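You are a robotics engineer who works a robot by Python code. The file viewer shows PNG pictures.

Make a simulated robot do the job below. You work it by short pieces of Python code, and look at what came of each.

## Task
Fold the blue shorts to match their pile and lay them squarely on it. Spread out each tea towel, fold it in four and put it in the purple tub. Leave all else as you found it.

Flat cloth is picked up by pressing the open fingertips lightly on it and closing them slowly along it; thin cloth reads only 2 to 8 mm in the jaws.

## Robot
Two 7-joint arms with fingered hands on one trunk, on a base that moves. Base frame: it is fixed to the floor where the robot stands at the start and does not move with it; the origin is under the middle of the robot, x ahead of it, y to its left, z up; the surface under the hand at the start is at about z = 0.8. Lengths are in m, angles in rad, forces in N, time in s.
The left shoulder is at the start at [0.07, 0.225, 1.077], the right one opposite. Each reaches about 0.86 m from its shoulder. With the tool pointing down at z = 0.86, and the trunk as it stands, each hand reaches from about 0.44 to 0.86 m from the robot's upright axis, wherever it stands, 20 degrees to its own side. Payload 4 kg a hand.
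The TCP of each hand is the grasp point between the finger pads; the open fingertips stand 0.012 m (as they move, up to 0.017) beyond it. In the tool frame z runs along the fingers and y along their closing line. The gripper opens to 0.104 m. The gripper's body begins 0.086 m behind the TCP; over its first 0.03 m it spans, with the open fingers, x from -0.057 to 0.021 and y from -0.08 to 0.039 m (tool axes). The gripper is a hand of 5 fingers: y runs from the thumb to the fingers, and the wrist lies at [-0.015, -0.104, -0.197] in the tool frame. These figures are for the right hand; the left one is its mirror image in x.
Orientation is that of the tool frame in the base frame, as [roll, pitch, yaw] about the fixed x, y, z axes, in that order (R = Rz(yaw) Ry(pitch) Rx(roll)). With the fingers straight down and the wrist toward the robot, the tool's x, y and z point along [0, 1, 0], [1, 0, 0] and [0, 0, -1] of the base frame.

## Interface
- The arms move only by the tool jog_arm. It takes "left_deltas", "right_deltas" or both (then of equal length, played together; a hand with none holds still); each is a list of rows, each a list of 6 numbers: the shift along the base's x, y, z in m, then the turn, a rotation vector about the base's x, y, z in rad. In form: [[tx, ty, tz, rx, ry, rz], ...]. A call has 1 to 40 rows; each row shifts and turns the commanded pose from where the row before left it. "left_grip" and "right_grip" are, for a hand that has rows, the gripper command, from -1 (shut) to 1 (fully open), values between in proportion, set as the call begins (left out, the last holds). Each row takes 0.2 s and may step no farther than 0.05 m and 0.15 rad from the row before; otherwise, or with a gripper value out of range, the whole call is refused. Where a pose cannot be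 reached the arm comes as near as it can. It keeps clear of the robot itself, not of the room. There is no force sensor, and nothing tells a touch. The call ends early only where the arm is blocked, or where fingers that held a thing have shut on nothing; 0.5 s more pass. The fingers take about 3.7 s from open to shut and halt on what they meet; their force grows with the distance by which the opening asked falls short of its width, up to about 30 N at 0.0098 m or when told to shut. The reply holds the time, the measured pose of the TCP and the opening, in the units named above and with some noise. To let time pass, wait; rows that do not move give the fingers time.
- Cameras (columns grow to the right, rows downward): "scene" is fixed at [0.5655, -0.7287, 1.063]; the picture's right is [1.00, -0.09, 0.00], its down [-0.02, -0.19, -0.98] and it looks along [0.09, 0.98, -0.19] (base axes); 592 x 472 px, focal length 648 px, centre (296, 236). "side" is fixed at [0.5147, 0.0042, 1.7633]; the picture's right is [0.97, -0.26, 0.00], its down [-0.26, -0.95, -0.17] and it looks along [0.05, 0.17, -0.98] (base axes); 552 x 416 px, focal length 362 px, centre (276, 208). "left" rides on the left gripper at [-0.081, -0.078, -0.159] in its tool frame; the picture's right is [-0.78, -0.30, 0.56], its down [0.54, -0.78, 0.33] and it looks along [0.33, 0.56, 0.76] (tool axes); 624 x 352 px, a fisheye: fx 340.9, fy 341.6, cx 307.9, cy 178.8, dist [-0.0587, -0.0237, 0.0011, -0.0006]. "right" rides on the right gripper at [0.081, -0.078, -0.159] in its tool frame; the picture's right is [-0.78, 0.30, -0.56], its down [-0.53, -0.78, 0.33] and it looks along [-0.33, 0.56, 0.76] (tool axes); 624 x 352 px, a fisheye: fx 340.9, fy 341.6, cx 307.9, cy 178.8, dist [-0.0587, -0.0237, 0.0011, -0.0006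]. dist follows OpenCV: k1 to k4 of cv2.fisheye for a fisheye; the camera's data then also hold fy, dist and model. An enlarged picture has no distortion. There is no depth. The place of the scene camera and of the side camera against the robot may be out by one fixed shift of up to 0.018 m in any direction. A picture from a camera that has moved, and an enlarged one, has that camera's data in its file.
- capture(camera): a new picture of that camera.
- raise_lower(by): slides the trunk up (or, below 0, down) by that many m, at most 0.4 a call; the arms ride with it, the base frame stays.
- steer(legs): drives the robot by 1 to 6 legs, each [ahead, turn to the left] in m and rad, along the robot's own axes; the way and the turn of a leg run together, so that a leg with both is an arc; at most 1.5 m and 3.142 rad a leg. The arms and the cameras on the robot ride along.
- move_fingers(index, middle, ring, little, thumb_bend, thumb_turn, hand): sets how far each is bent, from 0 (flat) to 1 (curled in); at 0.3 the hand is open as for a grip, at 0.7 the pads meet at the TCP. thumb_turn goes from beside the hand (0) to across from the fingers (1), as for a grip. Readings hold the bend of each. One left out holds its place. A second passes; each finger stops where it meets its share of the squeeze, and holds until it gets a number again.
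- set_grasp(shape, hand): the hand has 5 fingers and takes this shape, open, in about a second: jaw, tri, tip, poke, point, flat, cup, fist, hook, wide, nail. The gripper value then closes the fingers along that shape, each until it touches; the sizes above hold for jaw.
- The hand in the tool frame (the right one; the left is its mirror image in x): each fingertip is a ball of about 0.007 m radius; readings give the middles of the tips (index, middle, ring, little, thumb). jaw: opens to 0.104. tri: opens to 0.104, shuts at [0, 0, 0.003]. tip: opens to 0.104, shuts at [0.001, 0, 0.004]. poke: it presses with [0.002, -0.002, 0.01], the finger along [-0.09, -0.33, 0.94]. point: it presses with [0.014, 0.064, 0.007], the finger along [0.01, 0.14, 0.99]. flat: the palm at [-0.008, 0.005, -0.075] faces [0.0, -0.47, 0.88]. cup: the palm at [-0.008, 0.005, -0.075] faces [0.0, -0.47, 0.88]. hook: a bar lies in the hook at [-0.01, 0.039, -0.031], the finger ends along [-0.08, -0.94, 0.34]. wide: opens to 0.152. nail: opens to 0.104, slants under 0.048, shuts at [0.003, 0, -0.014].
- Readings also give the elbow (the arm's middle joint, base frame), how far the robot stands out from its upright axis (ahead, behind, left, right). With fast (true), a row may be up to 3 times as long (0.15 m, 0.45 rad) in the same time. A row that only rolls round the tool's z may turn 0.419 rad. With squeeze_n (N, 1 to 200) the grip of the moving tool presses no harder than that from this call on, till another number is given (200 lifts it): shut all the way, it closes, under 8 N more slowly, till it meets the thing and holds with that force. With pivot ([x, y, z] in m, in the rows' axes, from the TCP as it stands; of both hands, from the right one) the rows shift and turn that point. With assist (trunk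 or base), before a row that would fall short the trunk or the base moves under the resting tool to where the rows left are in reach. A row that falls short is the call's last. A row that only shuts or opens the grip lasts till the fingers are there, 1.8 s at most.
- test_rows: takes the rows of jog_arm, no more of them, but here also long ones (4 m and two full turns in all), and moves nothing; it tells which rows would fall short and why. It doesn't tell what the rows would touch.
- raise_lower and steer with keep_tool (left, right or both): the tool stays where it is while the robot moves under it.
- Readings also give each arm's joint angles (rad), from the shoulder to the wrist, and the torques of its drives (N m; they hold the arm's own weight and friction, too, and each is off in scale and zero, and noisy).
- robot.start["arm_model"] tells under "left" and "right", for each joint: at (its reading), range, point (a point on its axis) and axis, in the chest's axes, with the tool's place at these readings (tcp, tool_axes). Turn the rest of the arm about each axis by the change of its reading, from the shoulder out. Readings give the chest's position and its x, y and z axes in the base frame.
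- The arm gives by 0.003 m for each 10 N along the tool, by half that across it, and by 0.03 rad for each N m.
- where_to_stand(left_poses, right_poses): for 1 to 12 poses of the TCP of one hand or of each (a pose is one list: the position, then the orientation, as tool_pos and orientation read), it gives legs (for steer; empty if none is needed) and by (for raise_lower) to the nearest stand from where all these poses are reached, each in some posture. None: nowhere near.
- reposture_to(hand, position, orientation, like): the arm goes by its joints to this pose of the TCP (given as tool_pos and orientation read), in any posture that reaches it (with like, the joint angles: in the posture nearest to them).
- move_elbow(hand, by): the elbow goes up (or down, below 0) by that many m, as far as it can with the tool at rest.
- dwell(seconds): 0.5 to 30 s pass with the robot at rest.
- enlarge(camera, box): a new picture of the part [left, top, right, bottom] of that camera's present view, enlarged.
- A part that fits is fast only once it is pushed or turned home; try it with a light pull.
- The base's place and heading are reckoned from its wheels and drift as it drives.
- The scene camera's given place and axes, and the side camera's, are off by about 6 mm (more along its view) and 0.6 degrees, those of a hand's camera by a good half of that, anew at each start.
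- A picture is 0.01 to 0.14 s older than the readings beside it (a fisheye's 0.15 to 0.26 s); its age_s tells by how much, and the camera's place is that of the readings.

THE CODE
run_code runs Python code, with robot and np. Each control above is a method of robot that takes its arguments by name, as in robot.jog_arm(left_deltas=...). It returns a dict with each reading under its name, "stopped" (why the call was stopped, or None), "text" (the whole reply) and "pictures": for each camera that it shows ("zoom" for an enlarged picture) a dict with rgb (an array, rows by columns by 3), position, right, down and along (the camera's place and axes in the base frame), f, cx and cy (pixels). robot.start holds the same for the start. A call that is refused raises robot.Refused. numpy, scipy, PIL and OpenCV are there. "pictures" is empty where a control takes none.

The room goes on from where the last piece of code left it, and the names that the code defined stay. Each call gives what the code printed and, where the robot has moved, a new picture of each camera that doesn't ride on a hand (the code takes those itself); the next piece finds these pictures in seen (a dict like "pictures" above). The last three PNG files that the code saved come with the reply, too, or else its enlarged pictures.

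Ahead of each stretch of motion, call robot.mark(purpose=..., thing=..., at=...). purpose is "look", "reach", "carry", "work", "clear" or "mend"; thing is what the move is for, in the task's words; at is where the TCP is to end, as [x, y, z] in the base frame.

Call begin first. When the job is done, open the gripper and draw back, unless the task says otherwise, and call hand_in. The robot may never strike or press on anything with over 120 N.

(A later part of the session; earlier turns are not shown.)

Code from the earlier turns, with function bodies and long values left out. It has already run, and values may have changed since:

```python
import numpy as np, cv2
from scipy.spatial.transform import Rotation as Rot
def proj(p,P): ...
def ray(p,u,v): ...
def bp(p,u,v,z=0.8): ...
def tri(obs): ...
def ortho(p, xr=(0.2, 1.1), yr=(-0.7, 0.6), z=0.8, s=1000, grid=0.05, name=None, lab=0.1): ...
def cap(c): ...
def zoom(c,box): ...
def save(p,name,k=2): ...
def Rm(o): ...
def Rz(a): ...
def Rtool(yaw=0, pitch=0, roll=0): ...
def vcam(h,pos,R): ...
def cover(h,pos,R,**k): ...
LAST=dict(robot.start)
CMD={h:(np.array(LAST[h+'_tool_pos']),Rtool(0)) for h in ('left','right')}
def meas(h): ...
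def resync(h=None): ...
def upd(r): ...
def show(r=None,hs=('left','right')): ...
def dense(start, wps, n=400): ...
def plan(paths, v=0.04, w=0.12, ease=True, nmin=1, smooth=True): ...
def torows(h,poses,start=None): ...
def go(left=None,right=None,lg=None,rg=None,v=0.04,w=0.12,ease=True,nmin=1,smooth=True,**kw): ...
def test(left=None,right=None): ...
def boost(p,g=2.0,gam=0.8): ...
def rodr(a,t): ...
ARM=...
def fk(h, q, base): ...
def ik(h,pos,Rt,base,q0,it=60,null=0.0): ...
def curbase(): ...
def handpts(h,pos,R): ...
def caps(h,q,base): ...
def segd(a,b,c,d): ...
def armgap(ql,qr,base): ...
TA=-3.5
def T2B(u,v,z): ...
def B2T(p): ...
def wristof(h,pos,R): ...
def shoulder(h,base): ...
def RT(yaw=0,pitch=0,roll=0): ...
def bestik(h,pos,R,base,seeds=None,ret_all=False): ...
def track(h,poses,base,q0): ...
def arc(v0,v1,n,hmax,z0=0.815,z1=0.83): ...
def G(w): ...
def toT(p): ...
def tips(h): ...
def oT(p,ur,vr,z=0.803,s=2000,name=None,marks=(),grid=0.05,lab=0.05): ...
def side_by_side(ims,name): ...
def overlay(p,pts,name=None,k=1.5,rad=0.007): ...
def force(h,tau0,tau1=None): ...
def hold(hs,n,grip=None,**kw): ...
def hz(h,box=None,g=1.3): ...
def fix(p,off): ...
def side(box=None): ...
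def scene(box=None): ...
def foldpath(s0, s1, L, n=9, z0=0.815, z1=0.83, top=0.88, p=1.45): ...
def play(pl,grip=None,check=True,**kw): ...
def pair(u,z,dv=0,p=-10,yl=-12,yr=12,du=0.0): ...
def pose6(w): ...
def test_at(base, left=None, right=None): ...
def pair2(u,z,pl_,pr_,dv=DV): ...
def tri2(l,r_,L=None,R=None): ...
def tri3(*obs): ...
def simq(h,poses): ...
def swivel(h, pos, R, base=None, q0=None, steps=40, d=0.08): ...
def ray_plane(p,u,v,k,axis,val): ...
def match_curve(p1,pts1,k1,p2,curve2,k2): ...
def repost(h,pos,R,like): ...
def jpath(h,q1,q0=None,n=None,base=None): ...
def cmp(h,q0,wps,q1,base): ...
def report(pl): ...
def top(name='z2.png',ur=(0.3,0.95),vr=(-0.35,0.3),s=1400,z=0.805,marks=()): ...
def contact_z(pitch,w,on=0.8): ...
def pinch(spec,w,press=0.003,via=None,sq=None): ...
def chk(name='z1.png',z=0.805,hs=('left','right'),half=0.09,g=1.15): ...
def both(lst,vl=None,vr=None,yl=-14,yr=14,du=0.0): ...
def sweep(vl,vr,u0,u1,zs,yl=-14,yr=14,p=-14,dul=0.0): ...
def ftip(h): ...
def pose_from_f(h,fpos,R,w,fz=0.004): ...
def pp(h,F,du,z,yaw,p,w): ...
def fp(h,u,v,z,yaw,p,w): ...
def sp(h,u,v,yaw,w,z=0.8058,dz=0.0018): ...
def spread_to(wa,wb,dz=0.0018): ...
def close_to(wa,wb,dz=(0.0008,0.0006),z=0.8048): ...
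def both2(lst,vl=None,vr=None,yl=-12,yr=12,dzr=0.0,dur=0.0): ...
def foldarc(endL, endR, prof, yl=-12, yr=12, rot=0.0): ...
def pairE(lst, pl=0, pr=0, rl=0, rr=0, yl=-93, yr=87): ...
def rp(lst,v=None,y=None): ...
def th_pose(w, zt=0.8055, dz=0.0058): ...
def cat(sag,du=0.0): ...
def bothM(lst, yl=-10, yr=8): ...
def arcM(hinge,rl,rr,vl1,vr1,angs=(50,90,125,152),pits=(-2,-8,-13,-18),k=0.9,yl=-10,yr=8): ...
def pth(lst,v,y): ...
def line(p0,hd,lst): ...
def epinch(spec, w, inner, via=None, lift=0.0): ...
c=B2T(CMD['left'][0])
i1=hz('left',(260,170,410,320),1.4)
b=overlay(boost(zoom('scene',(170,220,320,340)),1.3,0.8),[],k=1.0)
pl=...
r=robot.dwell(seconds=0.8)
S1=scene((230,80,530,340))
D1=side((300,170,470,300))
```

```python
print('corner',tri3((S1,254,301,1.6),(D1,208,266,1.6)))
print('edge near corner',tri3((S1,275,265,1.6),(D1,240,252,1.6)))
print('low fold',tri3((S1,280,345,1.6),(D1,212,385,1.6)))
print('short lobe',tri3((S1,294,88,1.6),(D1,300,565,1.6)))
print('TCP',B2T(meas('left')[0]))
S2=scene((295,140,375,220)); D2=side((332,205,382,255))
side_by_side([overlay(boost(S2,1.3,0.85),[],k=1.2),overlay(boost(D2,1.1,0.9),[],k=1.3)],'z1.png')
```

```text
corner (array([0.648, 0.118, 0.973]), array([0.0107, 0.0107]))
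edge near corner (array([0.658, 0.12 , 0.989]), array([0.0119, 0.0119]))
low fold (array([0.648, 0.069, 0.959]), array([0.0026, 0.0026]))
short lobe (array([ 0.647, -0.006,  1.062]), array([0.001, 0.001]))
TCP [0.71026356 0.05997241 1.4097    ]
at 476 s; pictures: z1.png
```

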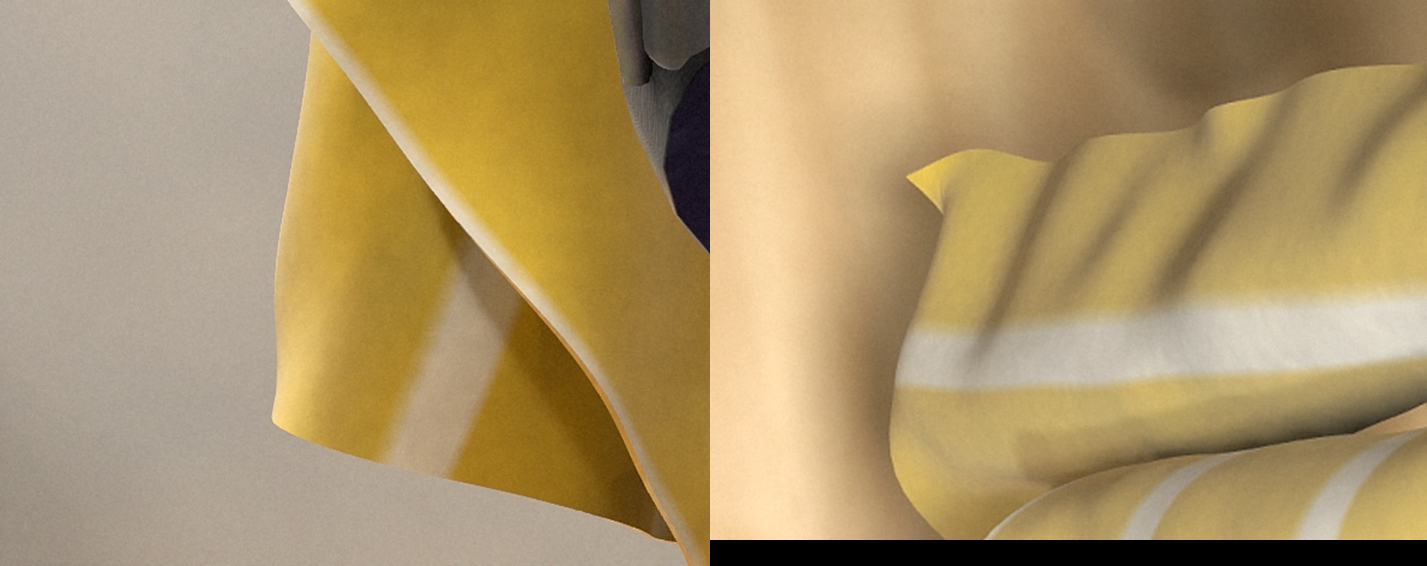

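```python
def twist(R):
    z=R[:,2]; ax=np.cross(z,[0,0,-1.]); s=np.linalg.norm(ax); Q=Rot.from_rotvec(ax/max(s,1e-9)*np.arctan2(s,-z[2])).as_matrix(); y=Q@R[:,1]
    return np.degrees(np.arctan2(y[1],y[0]))-TA
print('twist now',twist(CMD['left'][1]))
for pos,o in [((0.71,-0.0,1.41),(25,35,-20)),((0.72,0.0,1.41),(35,30,-25)),((0.72,0.02,1.41),(30,30,-35)),((0.72,0.04,1.41),(40,25,-30)),((0.74,0.04,1.41),(35,30,-25))]:
    pl=plan({'left':[(T2B(*pos),RT(*o))]}); print(pos,o,'twist',round(twist(RT(*o))),end=' '); report(pl)
for hd in (28,15,5,-5):
    R=RT(hd-90,0,70); t=T2B(0.675,-0.03,0.99); pl=plan({'right':[(T2B(0.61,-0.25,1.03),RT(-35,8,48)),(t-0.06*R[:,2],R),(t,R)]}); print(hd,end=' '); report(pl)
```

```text
twist now -42.21384796824277
(0.71, -0.0, 1.41) (25, 35, -20) twist 19 left 10 rows; ikerr 0.0 elbow end [0.46 0.24 1.31] minz 1.27 max v 0.34 wrist minz 1.48 q end [ 1.62  0.59 -0.91  1.93  0.53 -1.77  1.27] margin [1.34 0.99 1.66 0.53 1.51 0.24 1.73] max step 0.22
(0.72, 0.0, 1.41) (35, 30, -25) twist 28 left 11 rows; ikerr 0.0 elbow end [0.47 0.22 1.32] minz 1.27 max v 0.34 wrist minz 1.48 q end [ 1.64  0.52 -0.92  1.84  0.5  -1.86  1.38] margin [1.32 0.92 1.65 0.55 1.51 0.15 1.62] max step 0.22
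(0.72, 0.02, 1.41) (30, 30, -35) twist 20 left 11 rows; ikerr 0.0003 elbow end [0.44 0.27 1.29] minz 1.27 max v 0.34 wrist minz 1.48 q end [ 1.52  0.69 -0.79  1.94  0.61 -1.6   1.39] margin [1.44 1.09 1.77 0.55 1.49 0.41 1.61] max step 0.19
(0.72, 0.04, 1.41) (40, 25, -30) twist 33 left 12 rows; ikerr 0.0003 elbow end [0.46 0.25 1.31] minz 1.27 max v 0.34 wrist minz 1.48 q end [ 1.62  0.61 -0.86  1.85  0.57 -1.84  1.44] margin [1.34 1.01 1.7  0.56 1.5  0.16 1.56] max step 0.2
(0.74, 0.04, 1.41) (35, 30, -25) twist 28 left 11 rows; ikerr 0.0 elbow end [0.46 0.24 1.31] minz 1.27 max v 0.34 wrist minz 1.48 q end [ 1.61  0.6  -0.89  1.8   0.52 -1.76  1.31] margin [1.35 1.   1.68 0.59 1.5  0.25 1.69] max step 0.2
28 right 13 rows; ikerr 0.0001 elbow end [ 0.42 -0.33  1.07] minz 1.07 max v -0.33 wrist minz 1.04 q end [ 0.86 -0.08 -1.56  1.42 -0.43 -1.68  3.  ] margin [1.39 0.32 0.66 0.2  2.34 0.14 0.  ] max step 0.24
15 right 15 rows; ikerr 0.0001 elbow end [ 0.4  -0.28  1.06] minz 1.05 max v -0.28 wrist minz 1.04 q end [ 0.77 -0.24 -1.45  1.21 -0.54 -1.8   3.  ] margin [1.39 0.16 0.66 0.2  2.32 0.   0.  ] max step 0.23
5 right 16 rows; ikerr 0.0001 elbow end [ 0.37 -0.23  1.06] minz 1.04 max v -0.23 wrist minz 1.04 q end [ 0.69 -0.4  -1.28  0.99 -0.73 -1.83  3.  ] margin [1.39 0.   0.66 0.2  2.1  0.   0.  ] max step 0.23
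-5 right 17 rows; ikerr 0.0309 elbow end [ 0.37 -0.23  1.06] minz 1.02 max v -0.23 wrist minz 1.05 q end [ 0.7  -0.4  -1.26  1.   -0.72 -1.94  3.  ] margin [1.39 0.   0.66 0.2  1.96 0.   0.  ] max step 0.32
at 476 s; pictures: none, as the robot has not moved
```

```python
def feas(h,wps):
    pl=plan({h:wps},v=0.06,w=0.2)[h]; qs,es=track(h,pl,curbase(),LAST[h+'_joint angles']); lo,hi=ARM[h]['rng'].T
    return es.max(),np.minimum(qs-lo,hi-qs).min(),qs[-1]
print(ARM['left']['rng'].T,ARM['right']['rng'].T)
res=[]
for pos in [(0.72,-0.04,1.39),(0.74,0.0,1.39),(0.74,0.05,1.39)]:
    for yaw in (40,50,60,70):
        for p in (10,25,40):
            for ro in (-15,-30,-45):
                e,m,q=feas('left',[(T2B(*pos),RT(yaw,p,ro))])
                if e<0.001 and m>0.05: res.append((round(twist(RT(yaw,p,ro))),pos,yaw,p,ro,round(m,2)))
for x in sorted(res)[::-1][:14]: print(x)
for tv in (-0.03,-0.08,-0.13):
  for hd in (30,15,0):
    out=[]
    for ro in (35,50,62):
        R=RT(hd-90,0,ro); t=T2B(0.69,tv,0.975); e,m,q=feas('right',[(T2B(0.63,-0.28,1.03),RT(-35,8,35)),(t-0.06*R[:,2],R),(t,R)]); out.append((ro,round(e,3),round(m,2)))
    print(tv,hd,[(a,float(b),float(c)) for a,b,c in out])
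```

```text
[[-1.15192 -0.40143 -2.56563  0.03491 -2.86234 -2.00713 -3.00197]
 [ 2.96706  2.56563  2.56563  2.51327  2.86234  2.00713  3.00197]] [[-1.15192 -0.40143 -2.56563  0.03491 -2.86234 -2.00713 -3.00197]
 [ 2.96706  2.56563  2.56563  2.51327  2.86234  2.00713  3.00197]]
(56, (0.74, 0.05, 1.39), 60, 10, -45, np.float64(0.06))
(50, (0.74, 0.05, 1.39), 60, 25, -45, np.float64(0.1))
(47, (0.74, 0.05, 1.39), 50, 10, -30, np.float64(0.06))
(46, (0.74, 0.05, 1.39), 50, 10, -45, np.float64(0.23))
(46, (0.74, 0.0, 1.39), 50, 10, -45, np.float64(0.16))
(46, (0.72, -0.04, 1.39), 50, 10, -45, np.float64(0.07))
(43, (0.74, 0.05, 1.39), 60, 40, -45, np.float64(0.19))
(43, (0.74, 0.05, 1.39), 50, 25, -30, np.float64(0.08))
(43, (0.74, 0.0, 1.39), 60, 40, -45, np.float64(0.12))
(40, (0.74, 0.05, 1.39), 50, 25, -45, np.float64(0.27))
(40, (0.74, 0.0, 1.39), 50, 25, -45, np.float64(0.2))
(40, (0.72, -0.04, 1.39), 50, 25, -45, np.float64(0.09))
(39, (0.74, 0.05, 1.39), 50, 40, -30, np.float64(0.13))
(39, (0.74, 0.0, 1.39), 50, 40, -30, np.float64(0.07))
-0.03 30 [(35, 0.0, 0.13), (50, 0.0, 0.11), (62, 0.0, 0.0)]
-0.03 15 [(35, 0.0, 0.0), (50, 0.006, 0.0), (62, 0.0, 0.0)]
-0.03 0 [(35, 0.029, 0.0), (50, 0.033, 0.0), (62, 0.016, 0.0)]
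-0.08 30 [(35, 0.0, 0.14), (50, 0.0, 0.1), (62, 0.0, 0.0)]
-0.08 15 [(35, 0.0, 0.0), (50, 0.011, 0.0), (62, 0.0, 0.01)]
-0.08 0 [(35, 0.026, 0.0), (50, 0.049, 0.0), (62, 0.014, 0.0)]
-0.13 30 [(35, 0.0, 0.17), (50, 0.0, 0.1), (62, 0.0, 0.0)]
-0.13 15 [(35, 0.0, 0.0), (50, 0.011, 0.0), (62, 0.0, 0.0)]
-0.13 0 [(35, 0.034, 0.0), (50, 0.055, 0.0), (62, 0.009, 0.0)]
at 476 s; pictures: none, as the robot has not moved
```

```python
pl=plan({'left':[(T2B(0.725,0.04,1.405),RT(0,30,-15)),(T2B(0.74,0.01,1.40),RT(52,13,-43))]},v=0.03,w=0.1); report(pl)
robot.mark(purpose='work',thing='yellow tea towel',at=[float(x) for x in pl['left'][-1][0]])
play(pl); r=robot.dwell(seconds=1.5); upd(r); show(hs=('left',)); print(LAST['left_fingertips'],LAST['left_gripper_width'])
S1=scene((250,80,550,340)); D1=side((320,190,490,320))
overlay(boost(S1,1.3,0.85),[],'z1.png',k=1.6); overlay(boost(D1,1.1,0.9),[],'z2.png',k=1.6); hz('left').save('z3.png')
```

```text
left 17 rows; ikerr 0.0002 elbow end [0.47 0.22 1.31] minz 1.27 max v 0.33 wrist minz 1.49 q end [ 1.62  0.54 -0.9   1.77  0.57 -1.86  1.79] margin [1.35 0.94 1.67 0.68 1.48 0.15 1.22] max step 0.16
t 481.6 stopped: None base [0.0964, -0.1605, -0.067] chest z 1.2859
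  left [ 0.739  -0.0351  1.3997] err [-0.2  0.1 -0.3] 0.1deg w 0.0 q [1.606, 0.531, -0.881, 1.778, 0.553, -1.866, 1.775] elb [0.482, 0.194, 1.309]
[[-0.0017, 0.0071, 0.0052], [0.0126, -0.002, 0.0039], [0.0278, -0.0012, -0.0003], [0.0429, 0.0022, -0.0122], [-0.0028, -0.0048, 0.0028]] 0.0
at 483 s; pictures: scene, side, z1.png, z2.png, z3.png
```

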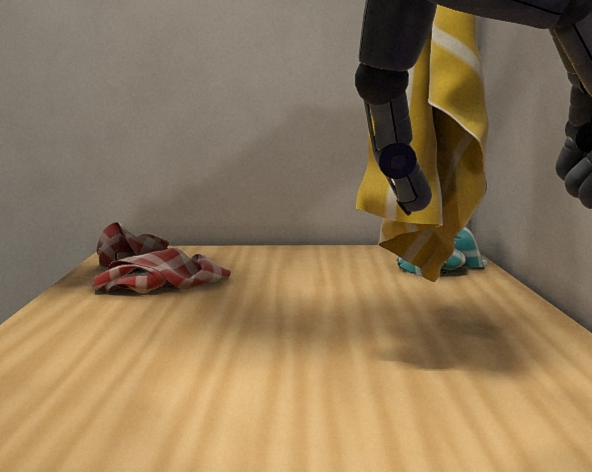

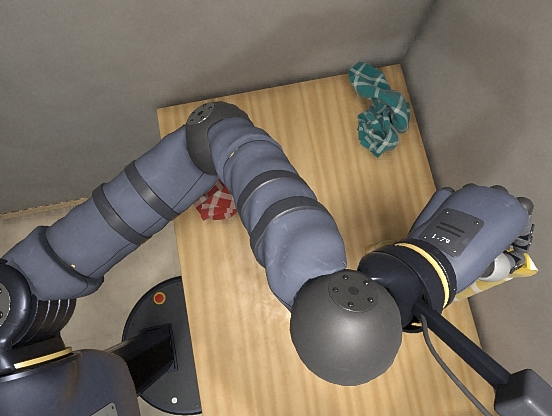

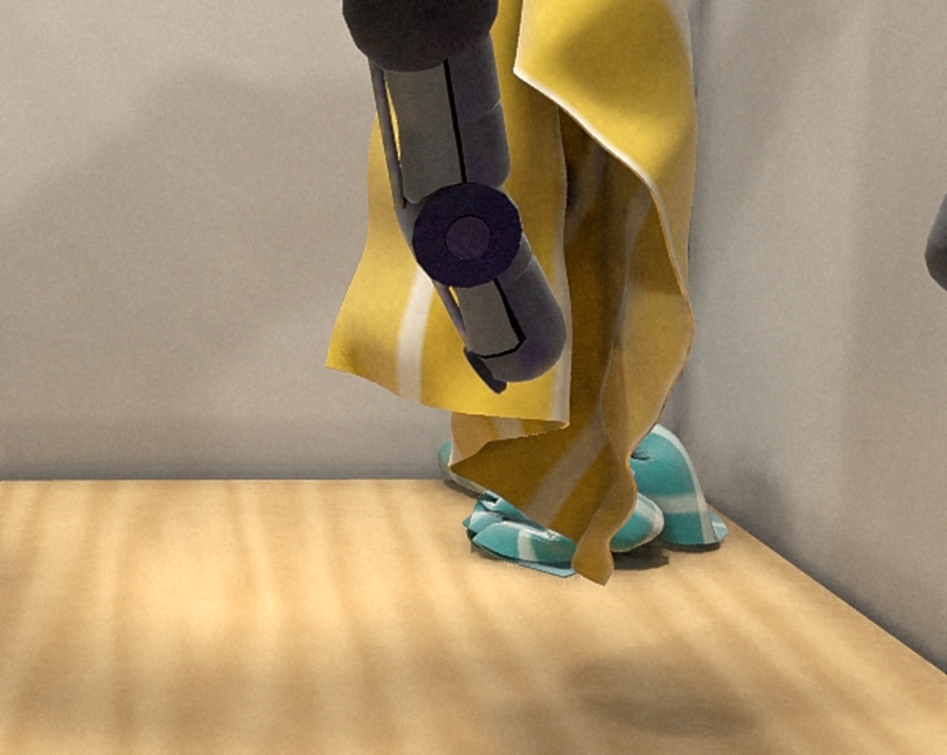

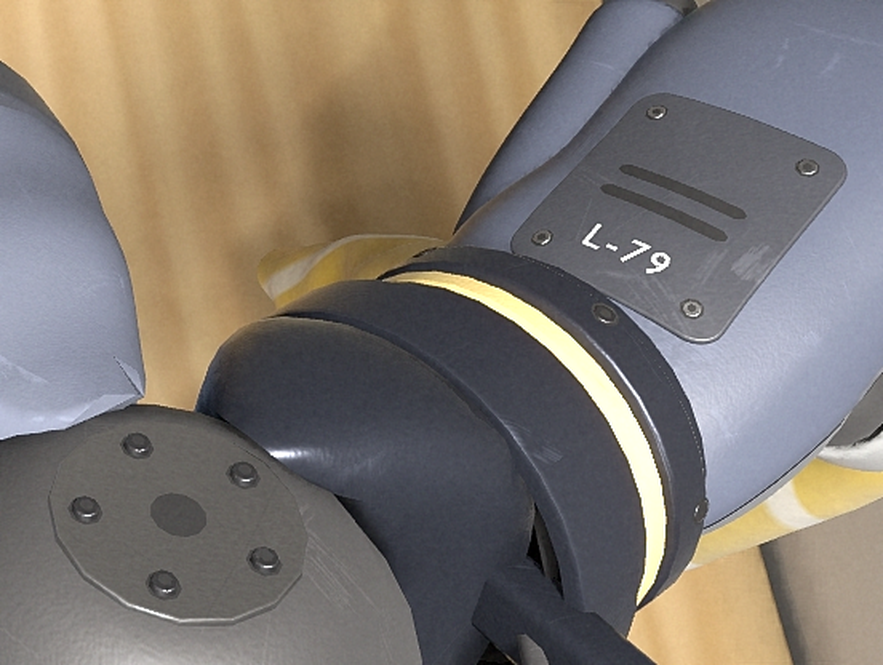

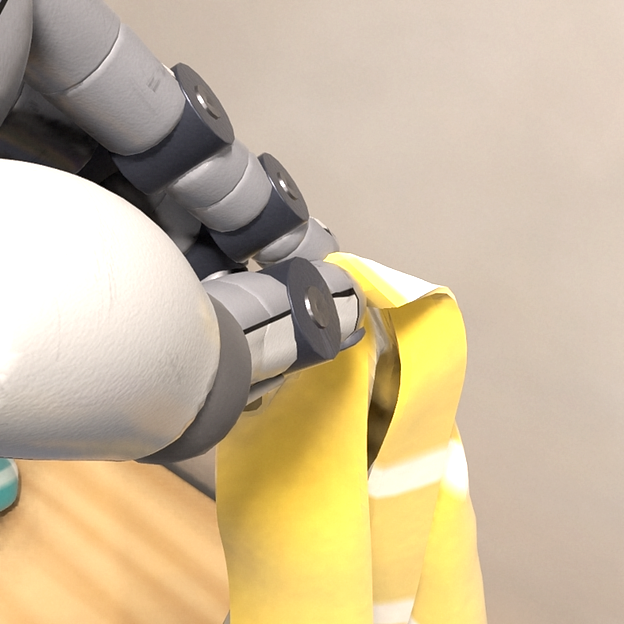

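```python
L1=cap('left'); S1=scene((250,80,550,340))
cand=[T2B(*ray_plane(S1,327,366,1.6,1,v)) for v in (-0.08,-0.04,0.0,0.04)]; print([B2T(c).round(3) for c in cand])
overlay(boost(L1,1.0,1.0),cand,'z1.png',k=2,rad=0.004); print([proj(L1,c).round() for c in cand])
overlay(boost(S1,1.3,0.85),[],'z2.png',k=1.6)
```

```text
[array([ 0.673, -0.08 ,  0.972]), array([ 0.677, -0.04 ,  0.966]), array([0.682, 0.   , 0.96 ]), array([0.686, 0.04 , 0.954])]
[array([319., 451.]), array([300., 439.]), array([281., 425.]), array([263., 412.])]
at 483 s; pictures: z1.png, z2.png
```

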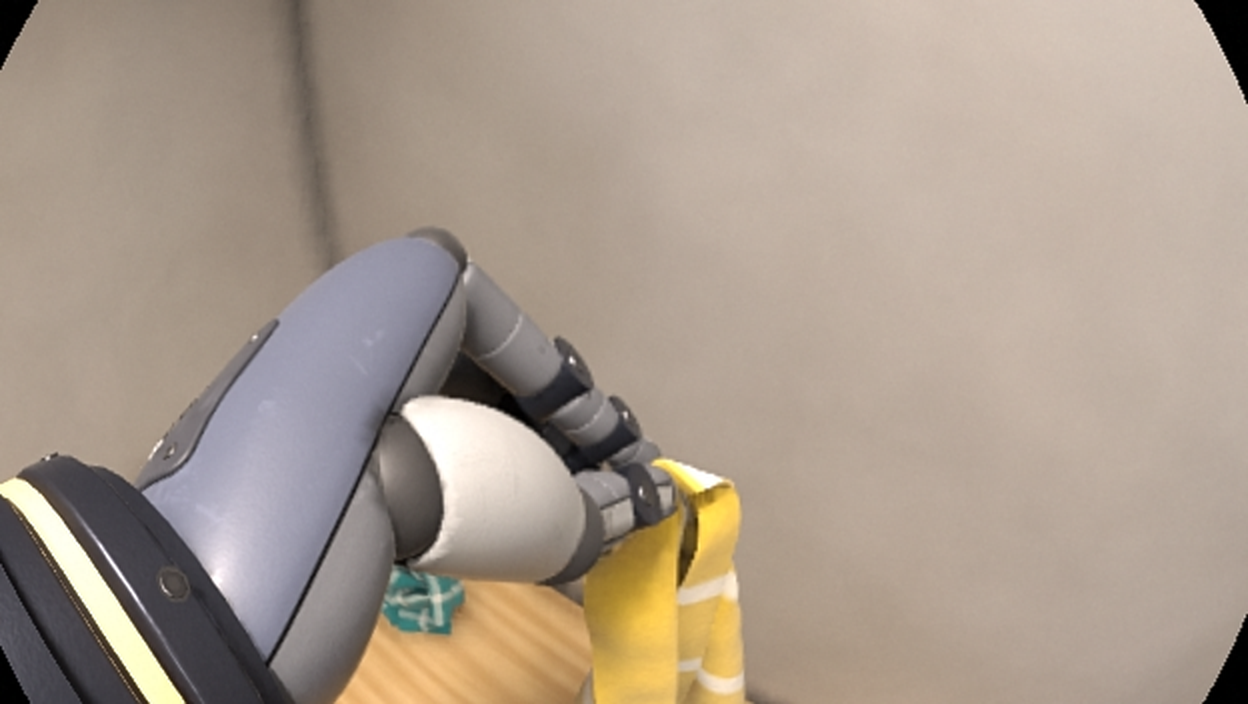

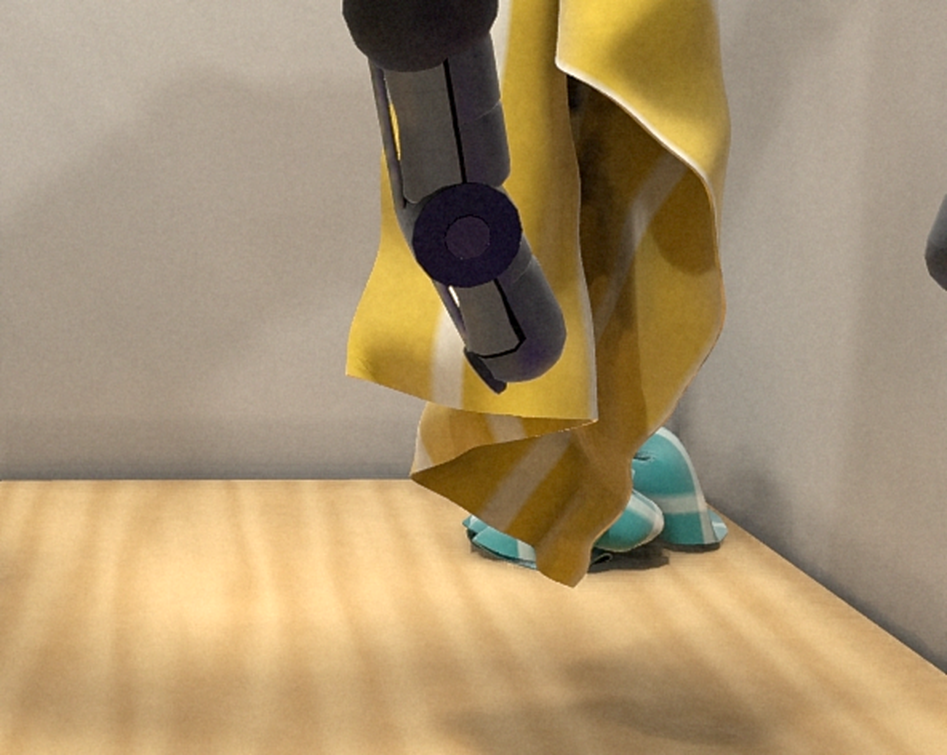

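```python
RH=RT(-63,0,60); t=T2B(0.705,-0.04,0.985); prp=t-0.075*RH[:,2]; print(B2T(prp),RH[:,2])
pl=plan({'right':[(T2B(0.62,-0.26,1.04),RT(-35,8,40)),(prp,RH)]},v=0.04,w=0.12); report(pl)
pl2=dict(pl); pl2['left']=[CMD['left']]*len(pl['right']); report(pl2)
robot.mark(purpose='reach',thing='yellow tea towel, second corner',at=[float(x) for x in t])
play(pl,{'right':G(0.065)}); show(hs=('right',))
R1=cap('right'); S1=scene((250,110,480,300))
overlay(boost(R1,1.1,0.9),[],'z1.png',k=2); overlay(boost(S1,1.3,0.85),[],'z2.png',k=1.6)
```

```text
[ 0.64712743 -0.06948755  1.0225    ] [ 0.79419732  0.34532682 -0.5       ]
right 11 rows; ikerr 0.0001 elbow end [ 0.46 -0.37  1.12] minz 1.12 max v -0.37 wrist minz 1.11 q end [ 1.06  0.02 -1.65  1.7  -0.07 -1.9   2.98] margin [1.39 0.42 0.66 0.22 2.33 0.1  0.02] max step 0.22
right 11 rows; ikerr 0.0001 elbow end [ 0.46 -0.37  1.12] minz 1.12 max v -0.37 wrist minz 1.11 q end [ 1.06  0.02 -1.65  1.7  -0.07 -1.9   2.98] margin [1.39 0.42 0.66 0.22 2.33 0.1  0.02] max step 0.22
left 11 rows; ikerr 0.0 elbow end [0.47 0.22 1.31] minz 1.31 max v 0.22 wrist minz 1.51 q end [ 1.6   0.53 -0.88  1.78  0.55 -1.86  1.78] margin [1.36 0.93 1.69 0.74 2.31 0.14 1.23] max step 0.0
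span [0.397 0.543] gap 0.185
t 486.0 stopped: None base [0.0964, -0.1605, -0.067] chest z 1.2838
  right [ 0.6406 -0.1068  1.0216] err [-1.1  2.1 -0.9] 0.2deg w 0.0648 q [0.782, -0.002, -1.379, 1.698, -0.408, -1.838, 2.672] elb [0.388, -0.385, 1.052]
at 486 s; pictures: scene, side, z1.png, z2.png
```

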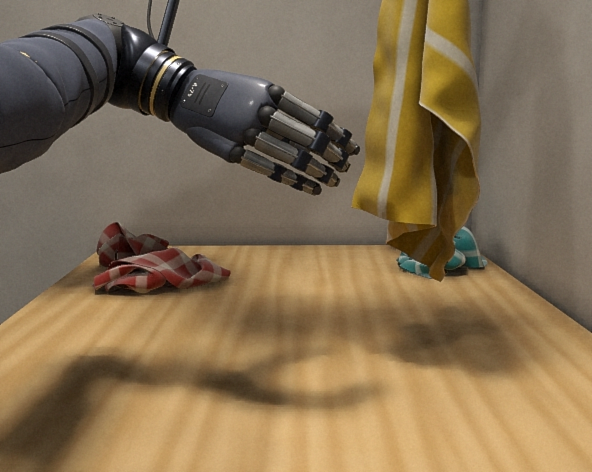

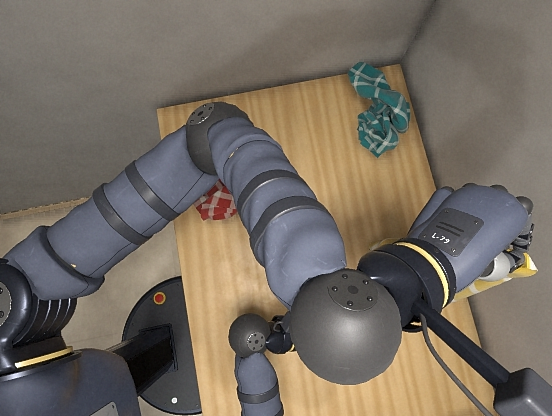

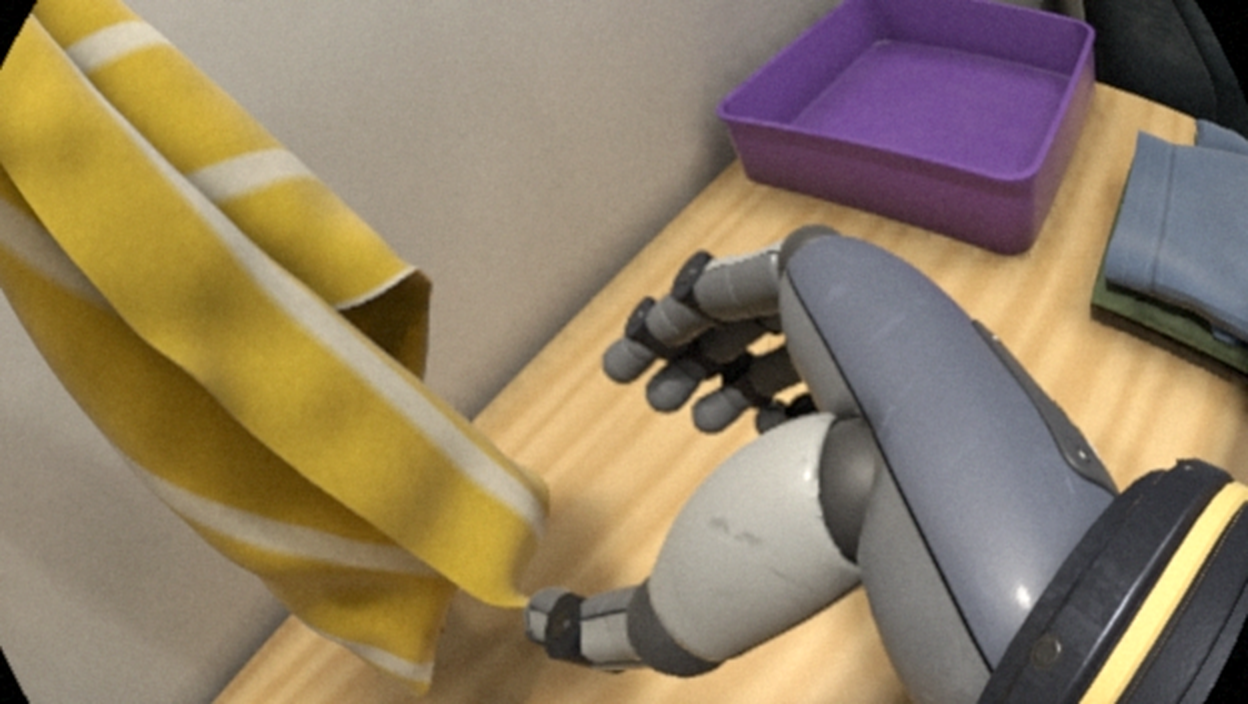

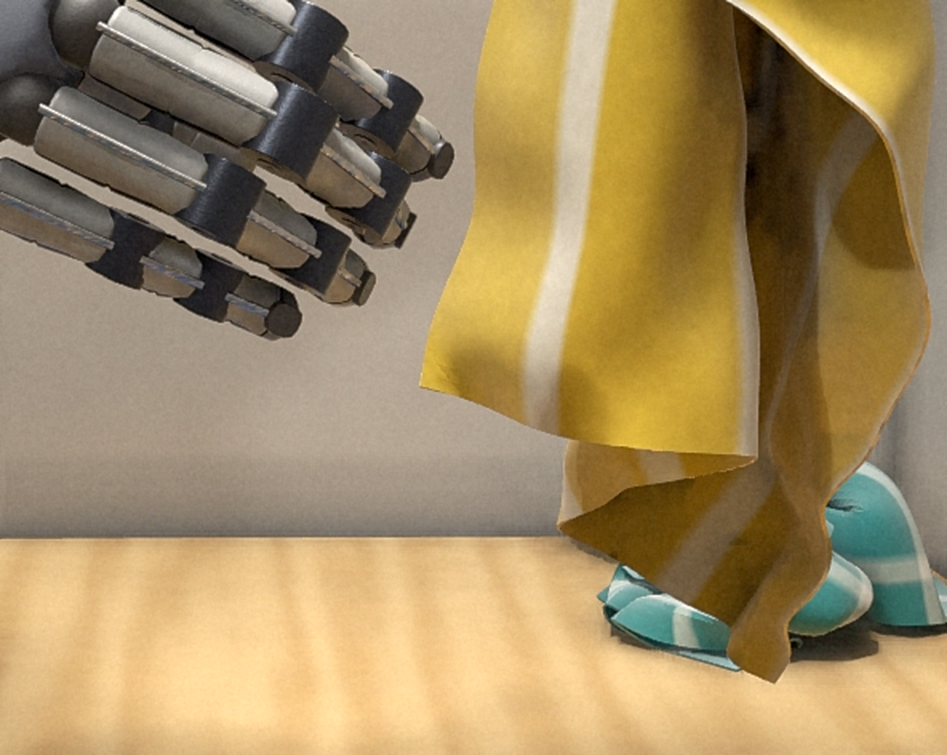

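```python
cn=tri3((S1,420,385,1.6),(R1,528,602,2)); st=tri3((S1,541,428,1.6),(R1,545,530,2)); print(cn,st)
for px in [(480,600),(440,565),(300,470)]:
    # points of the long edge, placed on the scene rays
    best=min(((tri3((S1,x,y,1.6),(R1,px[0],px[1],2))[1][0],x,y) for x,y in [(430,330),(445,290),(460,255),(472,200),(475,150),(478,80),(490,10)]))
    print(px,best,tri3((S1,best[1],best[2],1.6),(R1,px[0],px[1],2)))
print([B2T(t).round(3) for t in tips('right')])
```

```text
(array([ 0.682, -0.022,  0.963]), array([0.0007, 0.0007])) (array([ 0.709, -0.048,  0.955]), array([0.0008, 0.0008]))
(480, 600) (np.float64(0.0019), 430, 330) (array([ 0.686, -0.011,  0.977]), array([0.0019, 0.0019]))
(440, 565) (np.float64(0.0019), 460, 255) (array([ 0.694, -0.012,  0.997]), array([0.0019, 0.0019]))
(300, 470) (np.float64(0.002), 490, 10) (array([ 0.701, -0.006,  1.062]), array([0.002, 0.002]))
[array([ 0.67 , -0.1  ,  1.025]), array([ 0.662, -0.103,  1.01 ]), array([ 0.651, -0.109,  0.997]), array([ 0.637, -0.12 ,  0.99 ]), array([ 0.629, -0.03 ,  1.02 ])]
at 486 s; pictures: none, as the robot has not moved
```

```python
E=np.array([0.690,-0.011]); hd=21; a_=np.array([np.cos(np.radians(hd)),np.sin(np.radians(hd))]); b_=np.array([a_[1],-a_[0]]); RH=RT(hd-90,0,58)
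def Q(a,b,z): return T2B(*(E+a*a_+b*b_),z)
p1=plan({'right':[(Q(-0.025,0.026,1.0),RH),(Q(0.016,0.026,0.983),RH)]},v=0.014); report(p1)
play(p1,{'right':G(0.076)}); print([B2T(t).round(3) for t in tips('right')[[0,1,4]]])
R1=zoom('right',(174,130,394,352)); S1=scene((290,130,450,258))
side_by_side([overlay(boost(R1,1.1,0.9),[],k=1.0),overlay(boost(S1,1.3,0.85),[],k=1.2)],'z1.png')
```

```text
right 8 rows; ikerr 0.0001 elbow end [ 0.41 -0.29  1.07] minz 1.05 max v -0.29 wrist minz 1.07 q end [ 0.83 -0.22 -1.33  1.19 -0.39 -1.66  2.77] margin [1.94 0.18 1.19 0.85 2.45 0.17 0.24] max step 0.09
[array([ 0.734, -0.066,  0.985]), array([ 0.726, -0.07 ,  0.971]), array([0.698, 0.017, 0.981])]
at 489 s; pictures: scene, side, z1.png
```

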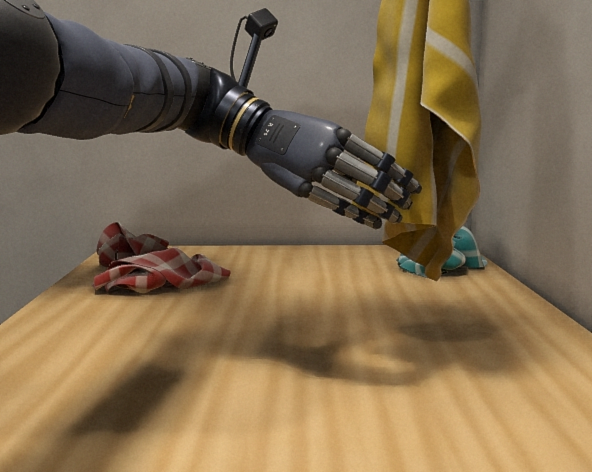

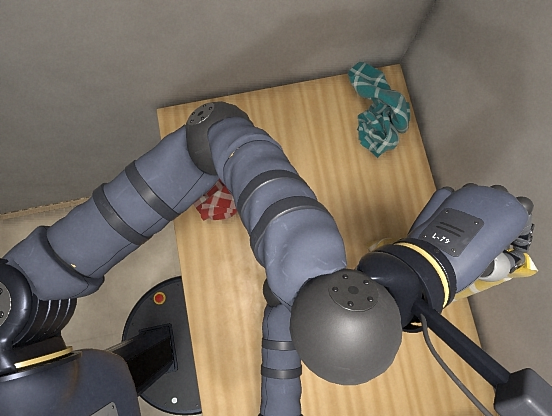

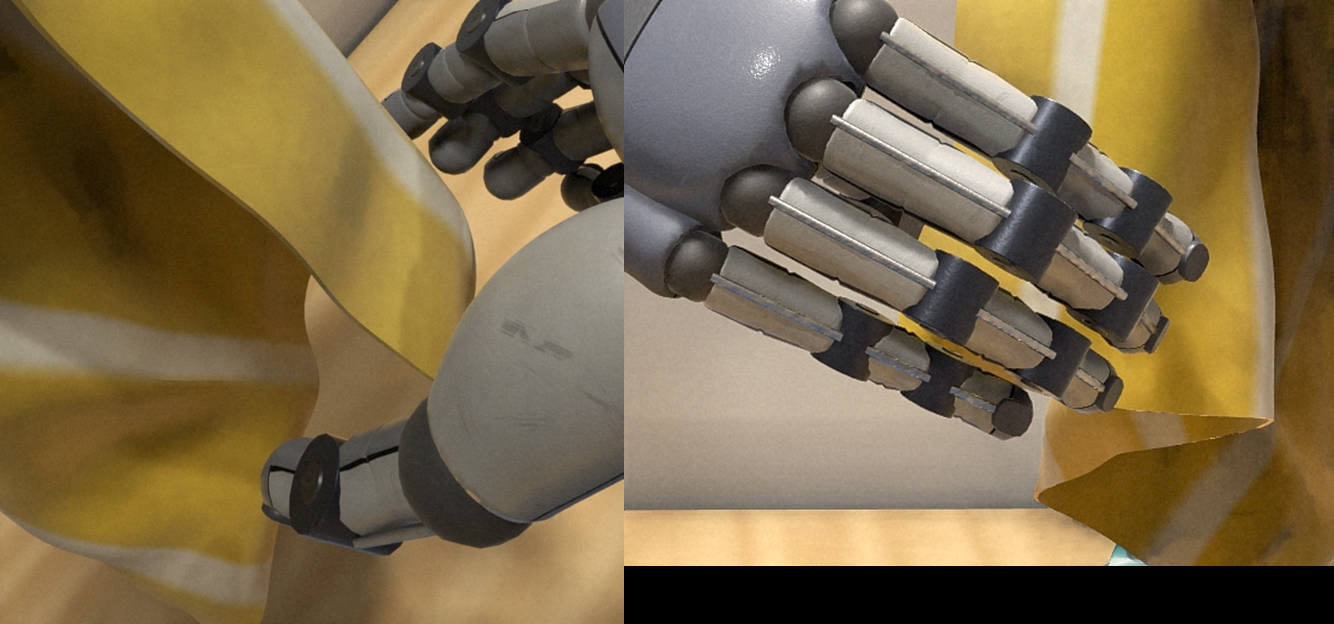

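```python
play(plan({'right':[(Q(0.006,0.026,0.984),RH)]},nmin=8,ease=False),{'right':G(0.03)},check=False)
print([B2T(t).round(3) for t in tips('right')[[0,1,4]]],LAST['right_gripper_width'])
R1=zoom('right',(200,150,380,330)); S1=scene((290,130,450,258))
side_by_side([overlay(boost(R1,1.1,0.9),[],k=1.2),overlay(boost(S1,1.3,0.85),[],k=1.2)],'z1.png')
```

```text
[array([ 0.713, -0.042,  0.987]), array([ 0.707, -0.046,  0.972]), array([ 0.7  , -0.016,  0.983])] 0.0182
at 492 s; pictures: scene, side, z1.png
```

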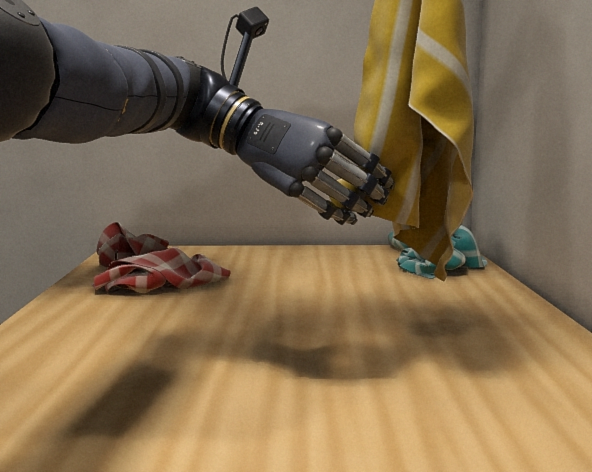

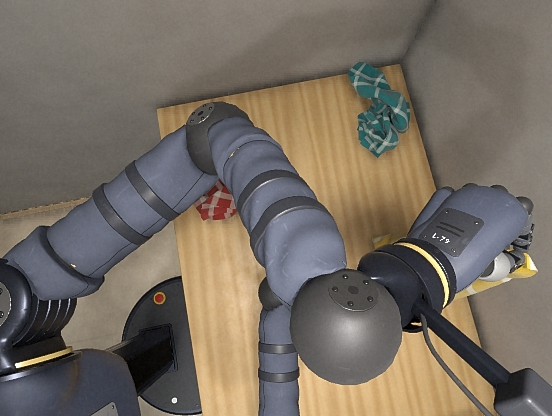

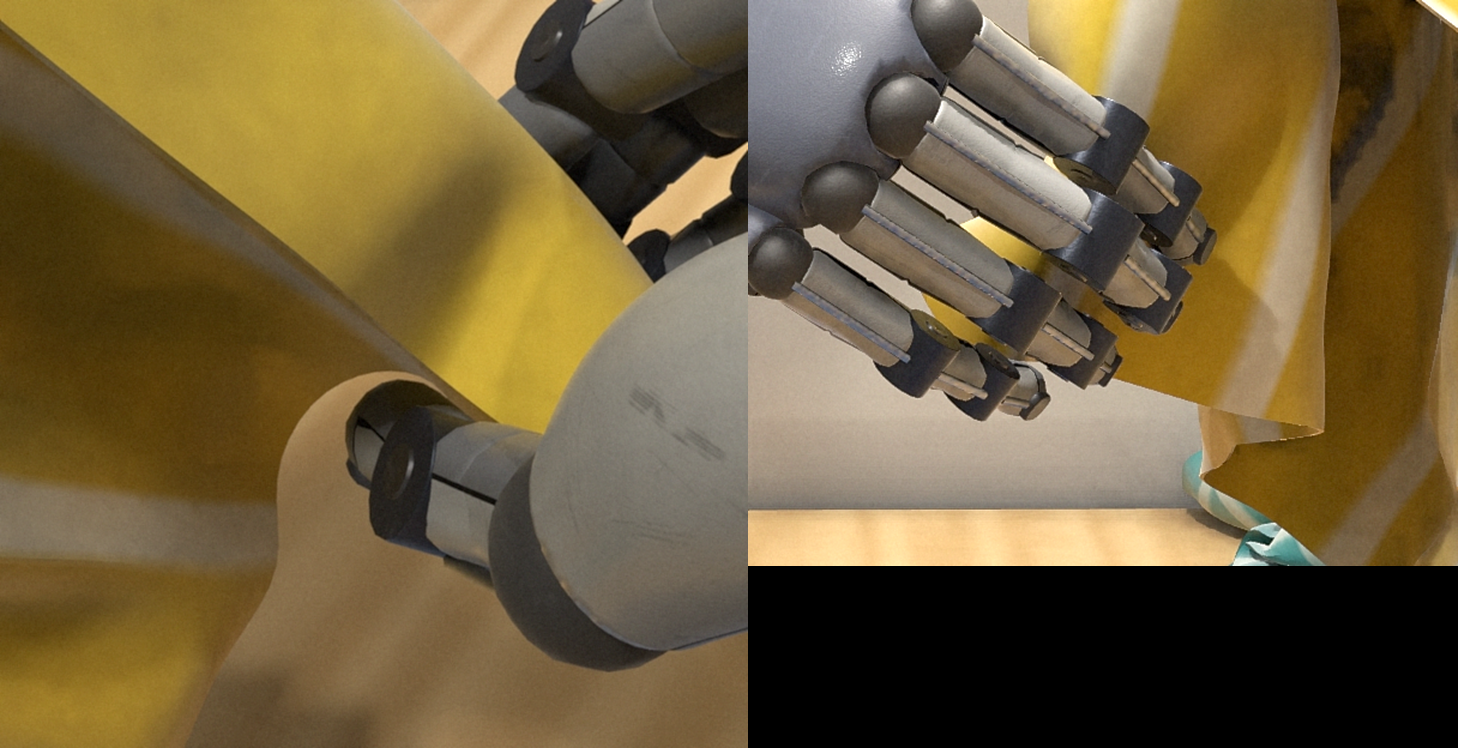

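```python
go(right=[(Q(-0.03,0.026,0.986),RH)],v=0.01)
print([B2T(t).round(3) for t in tips('right')[[0,1,4]]],LAST['right_gripper_width'])
R1=zoom('right',(200,150,380,330)); S1=scene((260,130,420,258))
side_by_side([overlay(boost(R1,1.1,0.9),[],k=1.2),overlay(boost(S1,1.3,0.85),[],k=1.2)],'z1.png')
```

```text
[array([ 0.68 , -0.05 ,  0.989]), array([ 0.671, -0.055,  0.973]), array([ 0.667, -0.031,  0.983])] 0.0082
at 494 s; pictures: scene, side, z1.png
```

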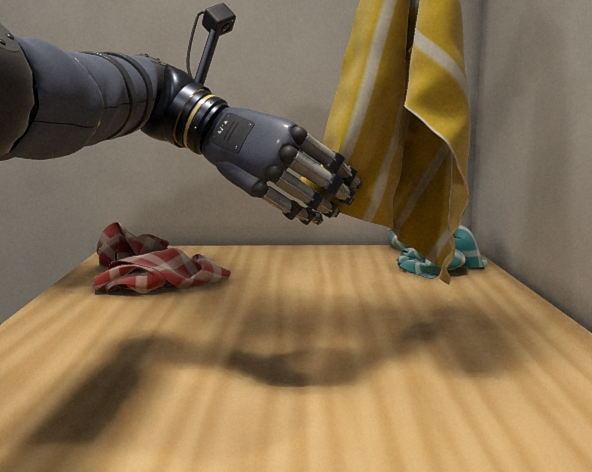

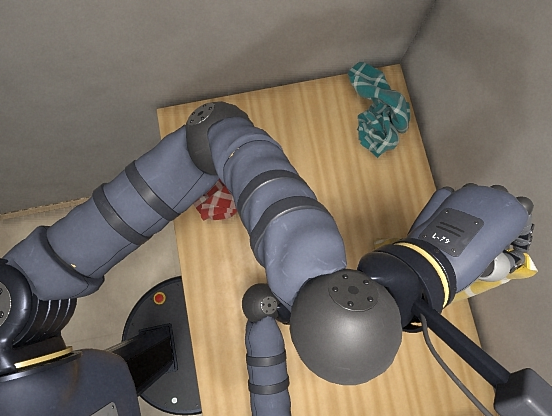

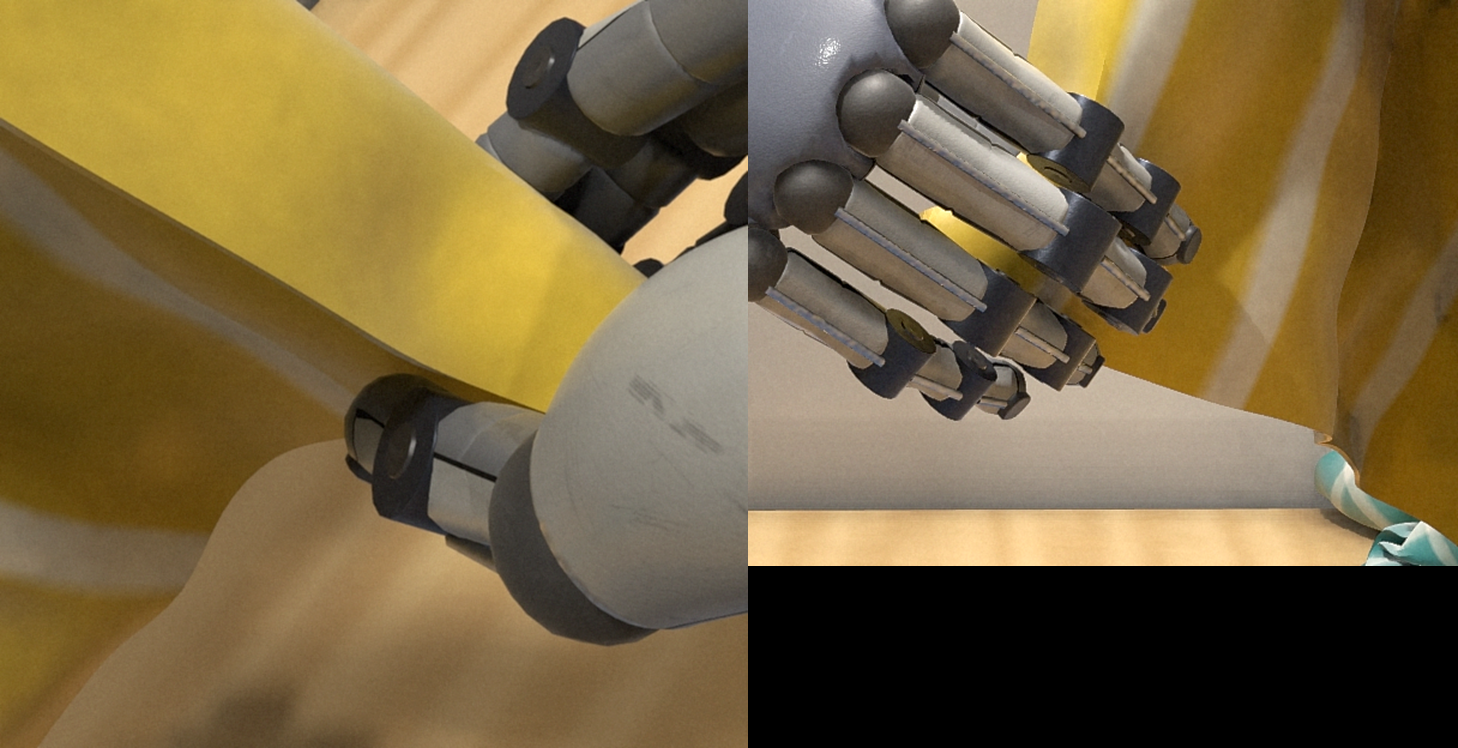

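```python
hold(['right'],8,{'right':G(0.055)}); print(LAST['right_gripper_width'])
R1=zoom('right',(200,150,380,330)); S1=scene((260,130,420,258))
side_by_side([overlay(boost(R1,1.1,0.9),[],k=1.2),overlay(boost(S1,1.3,0.85),[],k=1.2)],'z1.png')
print([B2T(t).round(3) for t in tips('right')[[0,1,4]]])
```

```text
0.0544
[array([ 0.688, -0.073,  0.988]), array([ 0.68 , -0.077,  0.973]), array([ 0.659, -0.01 ,  0.983])]
at 498 s; pictures: scene, side, z1.png
```

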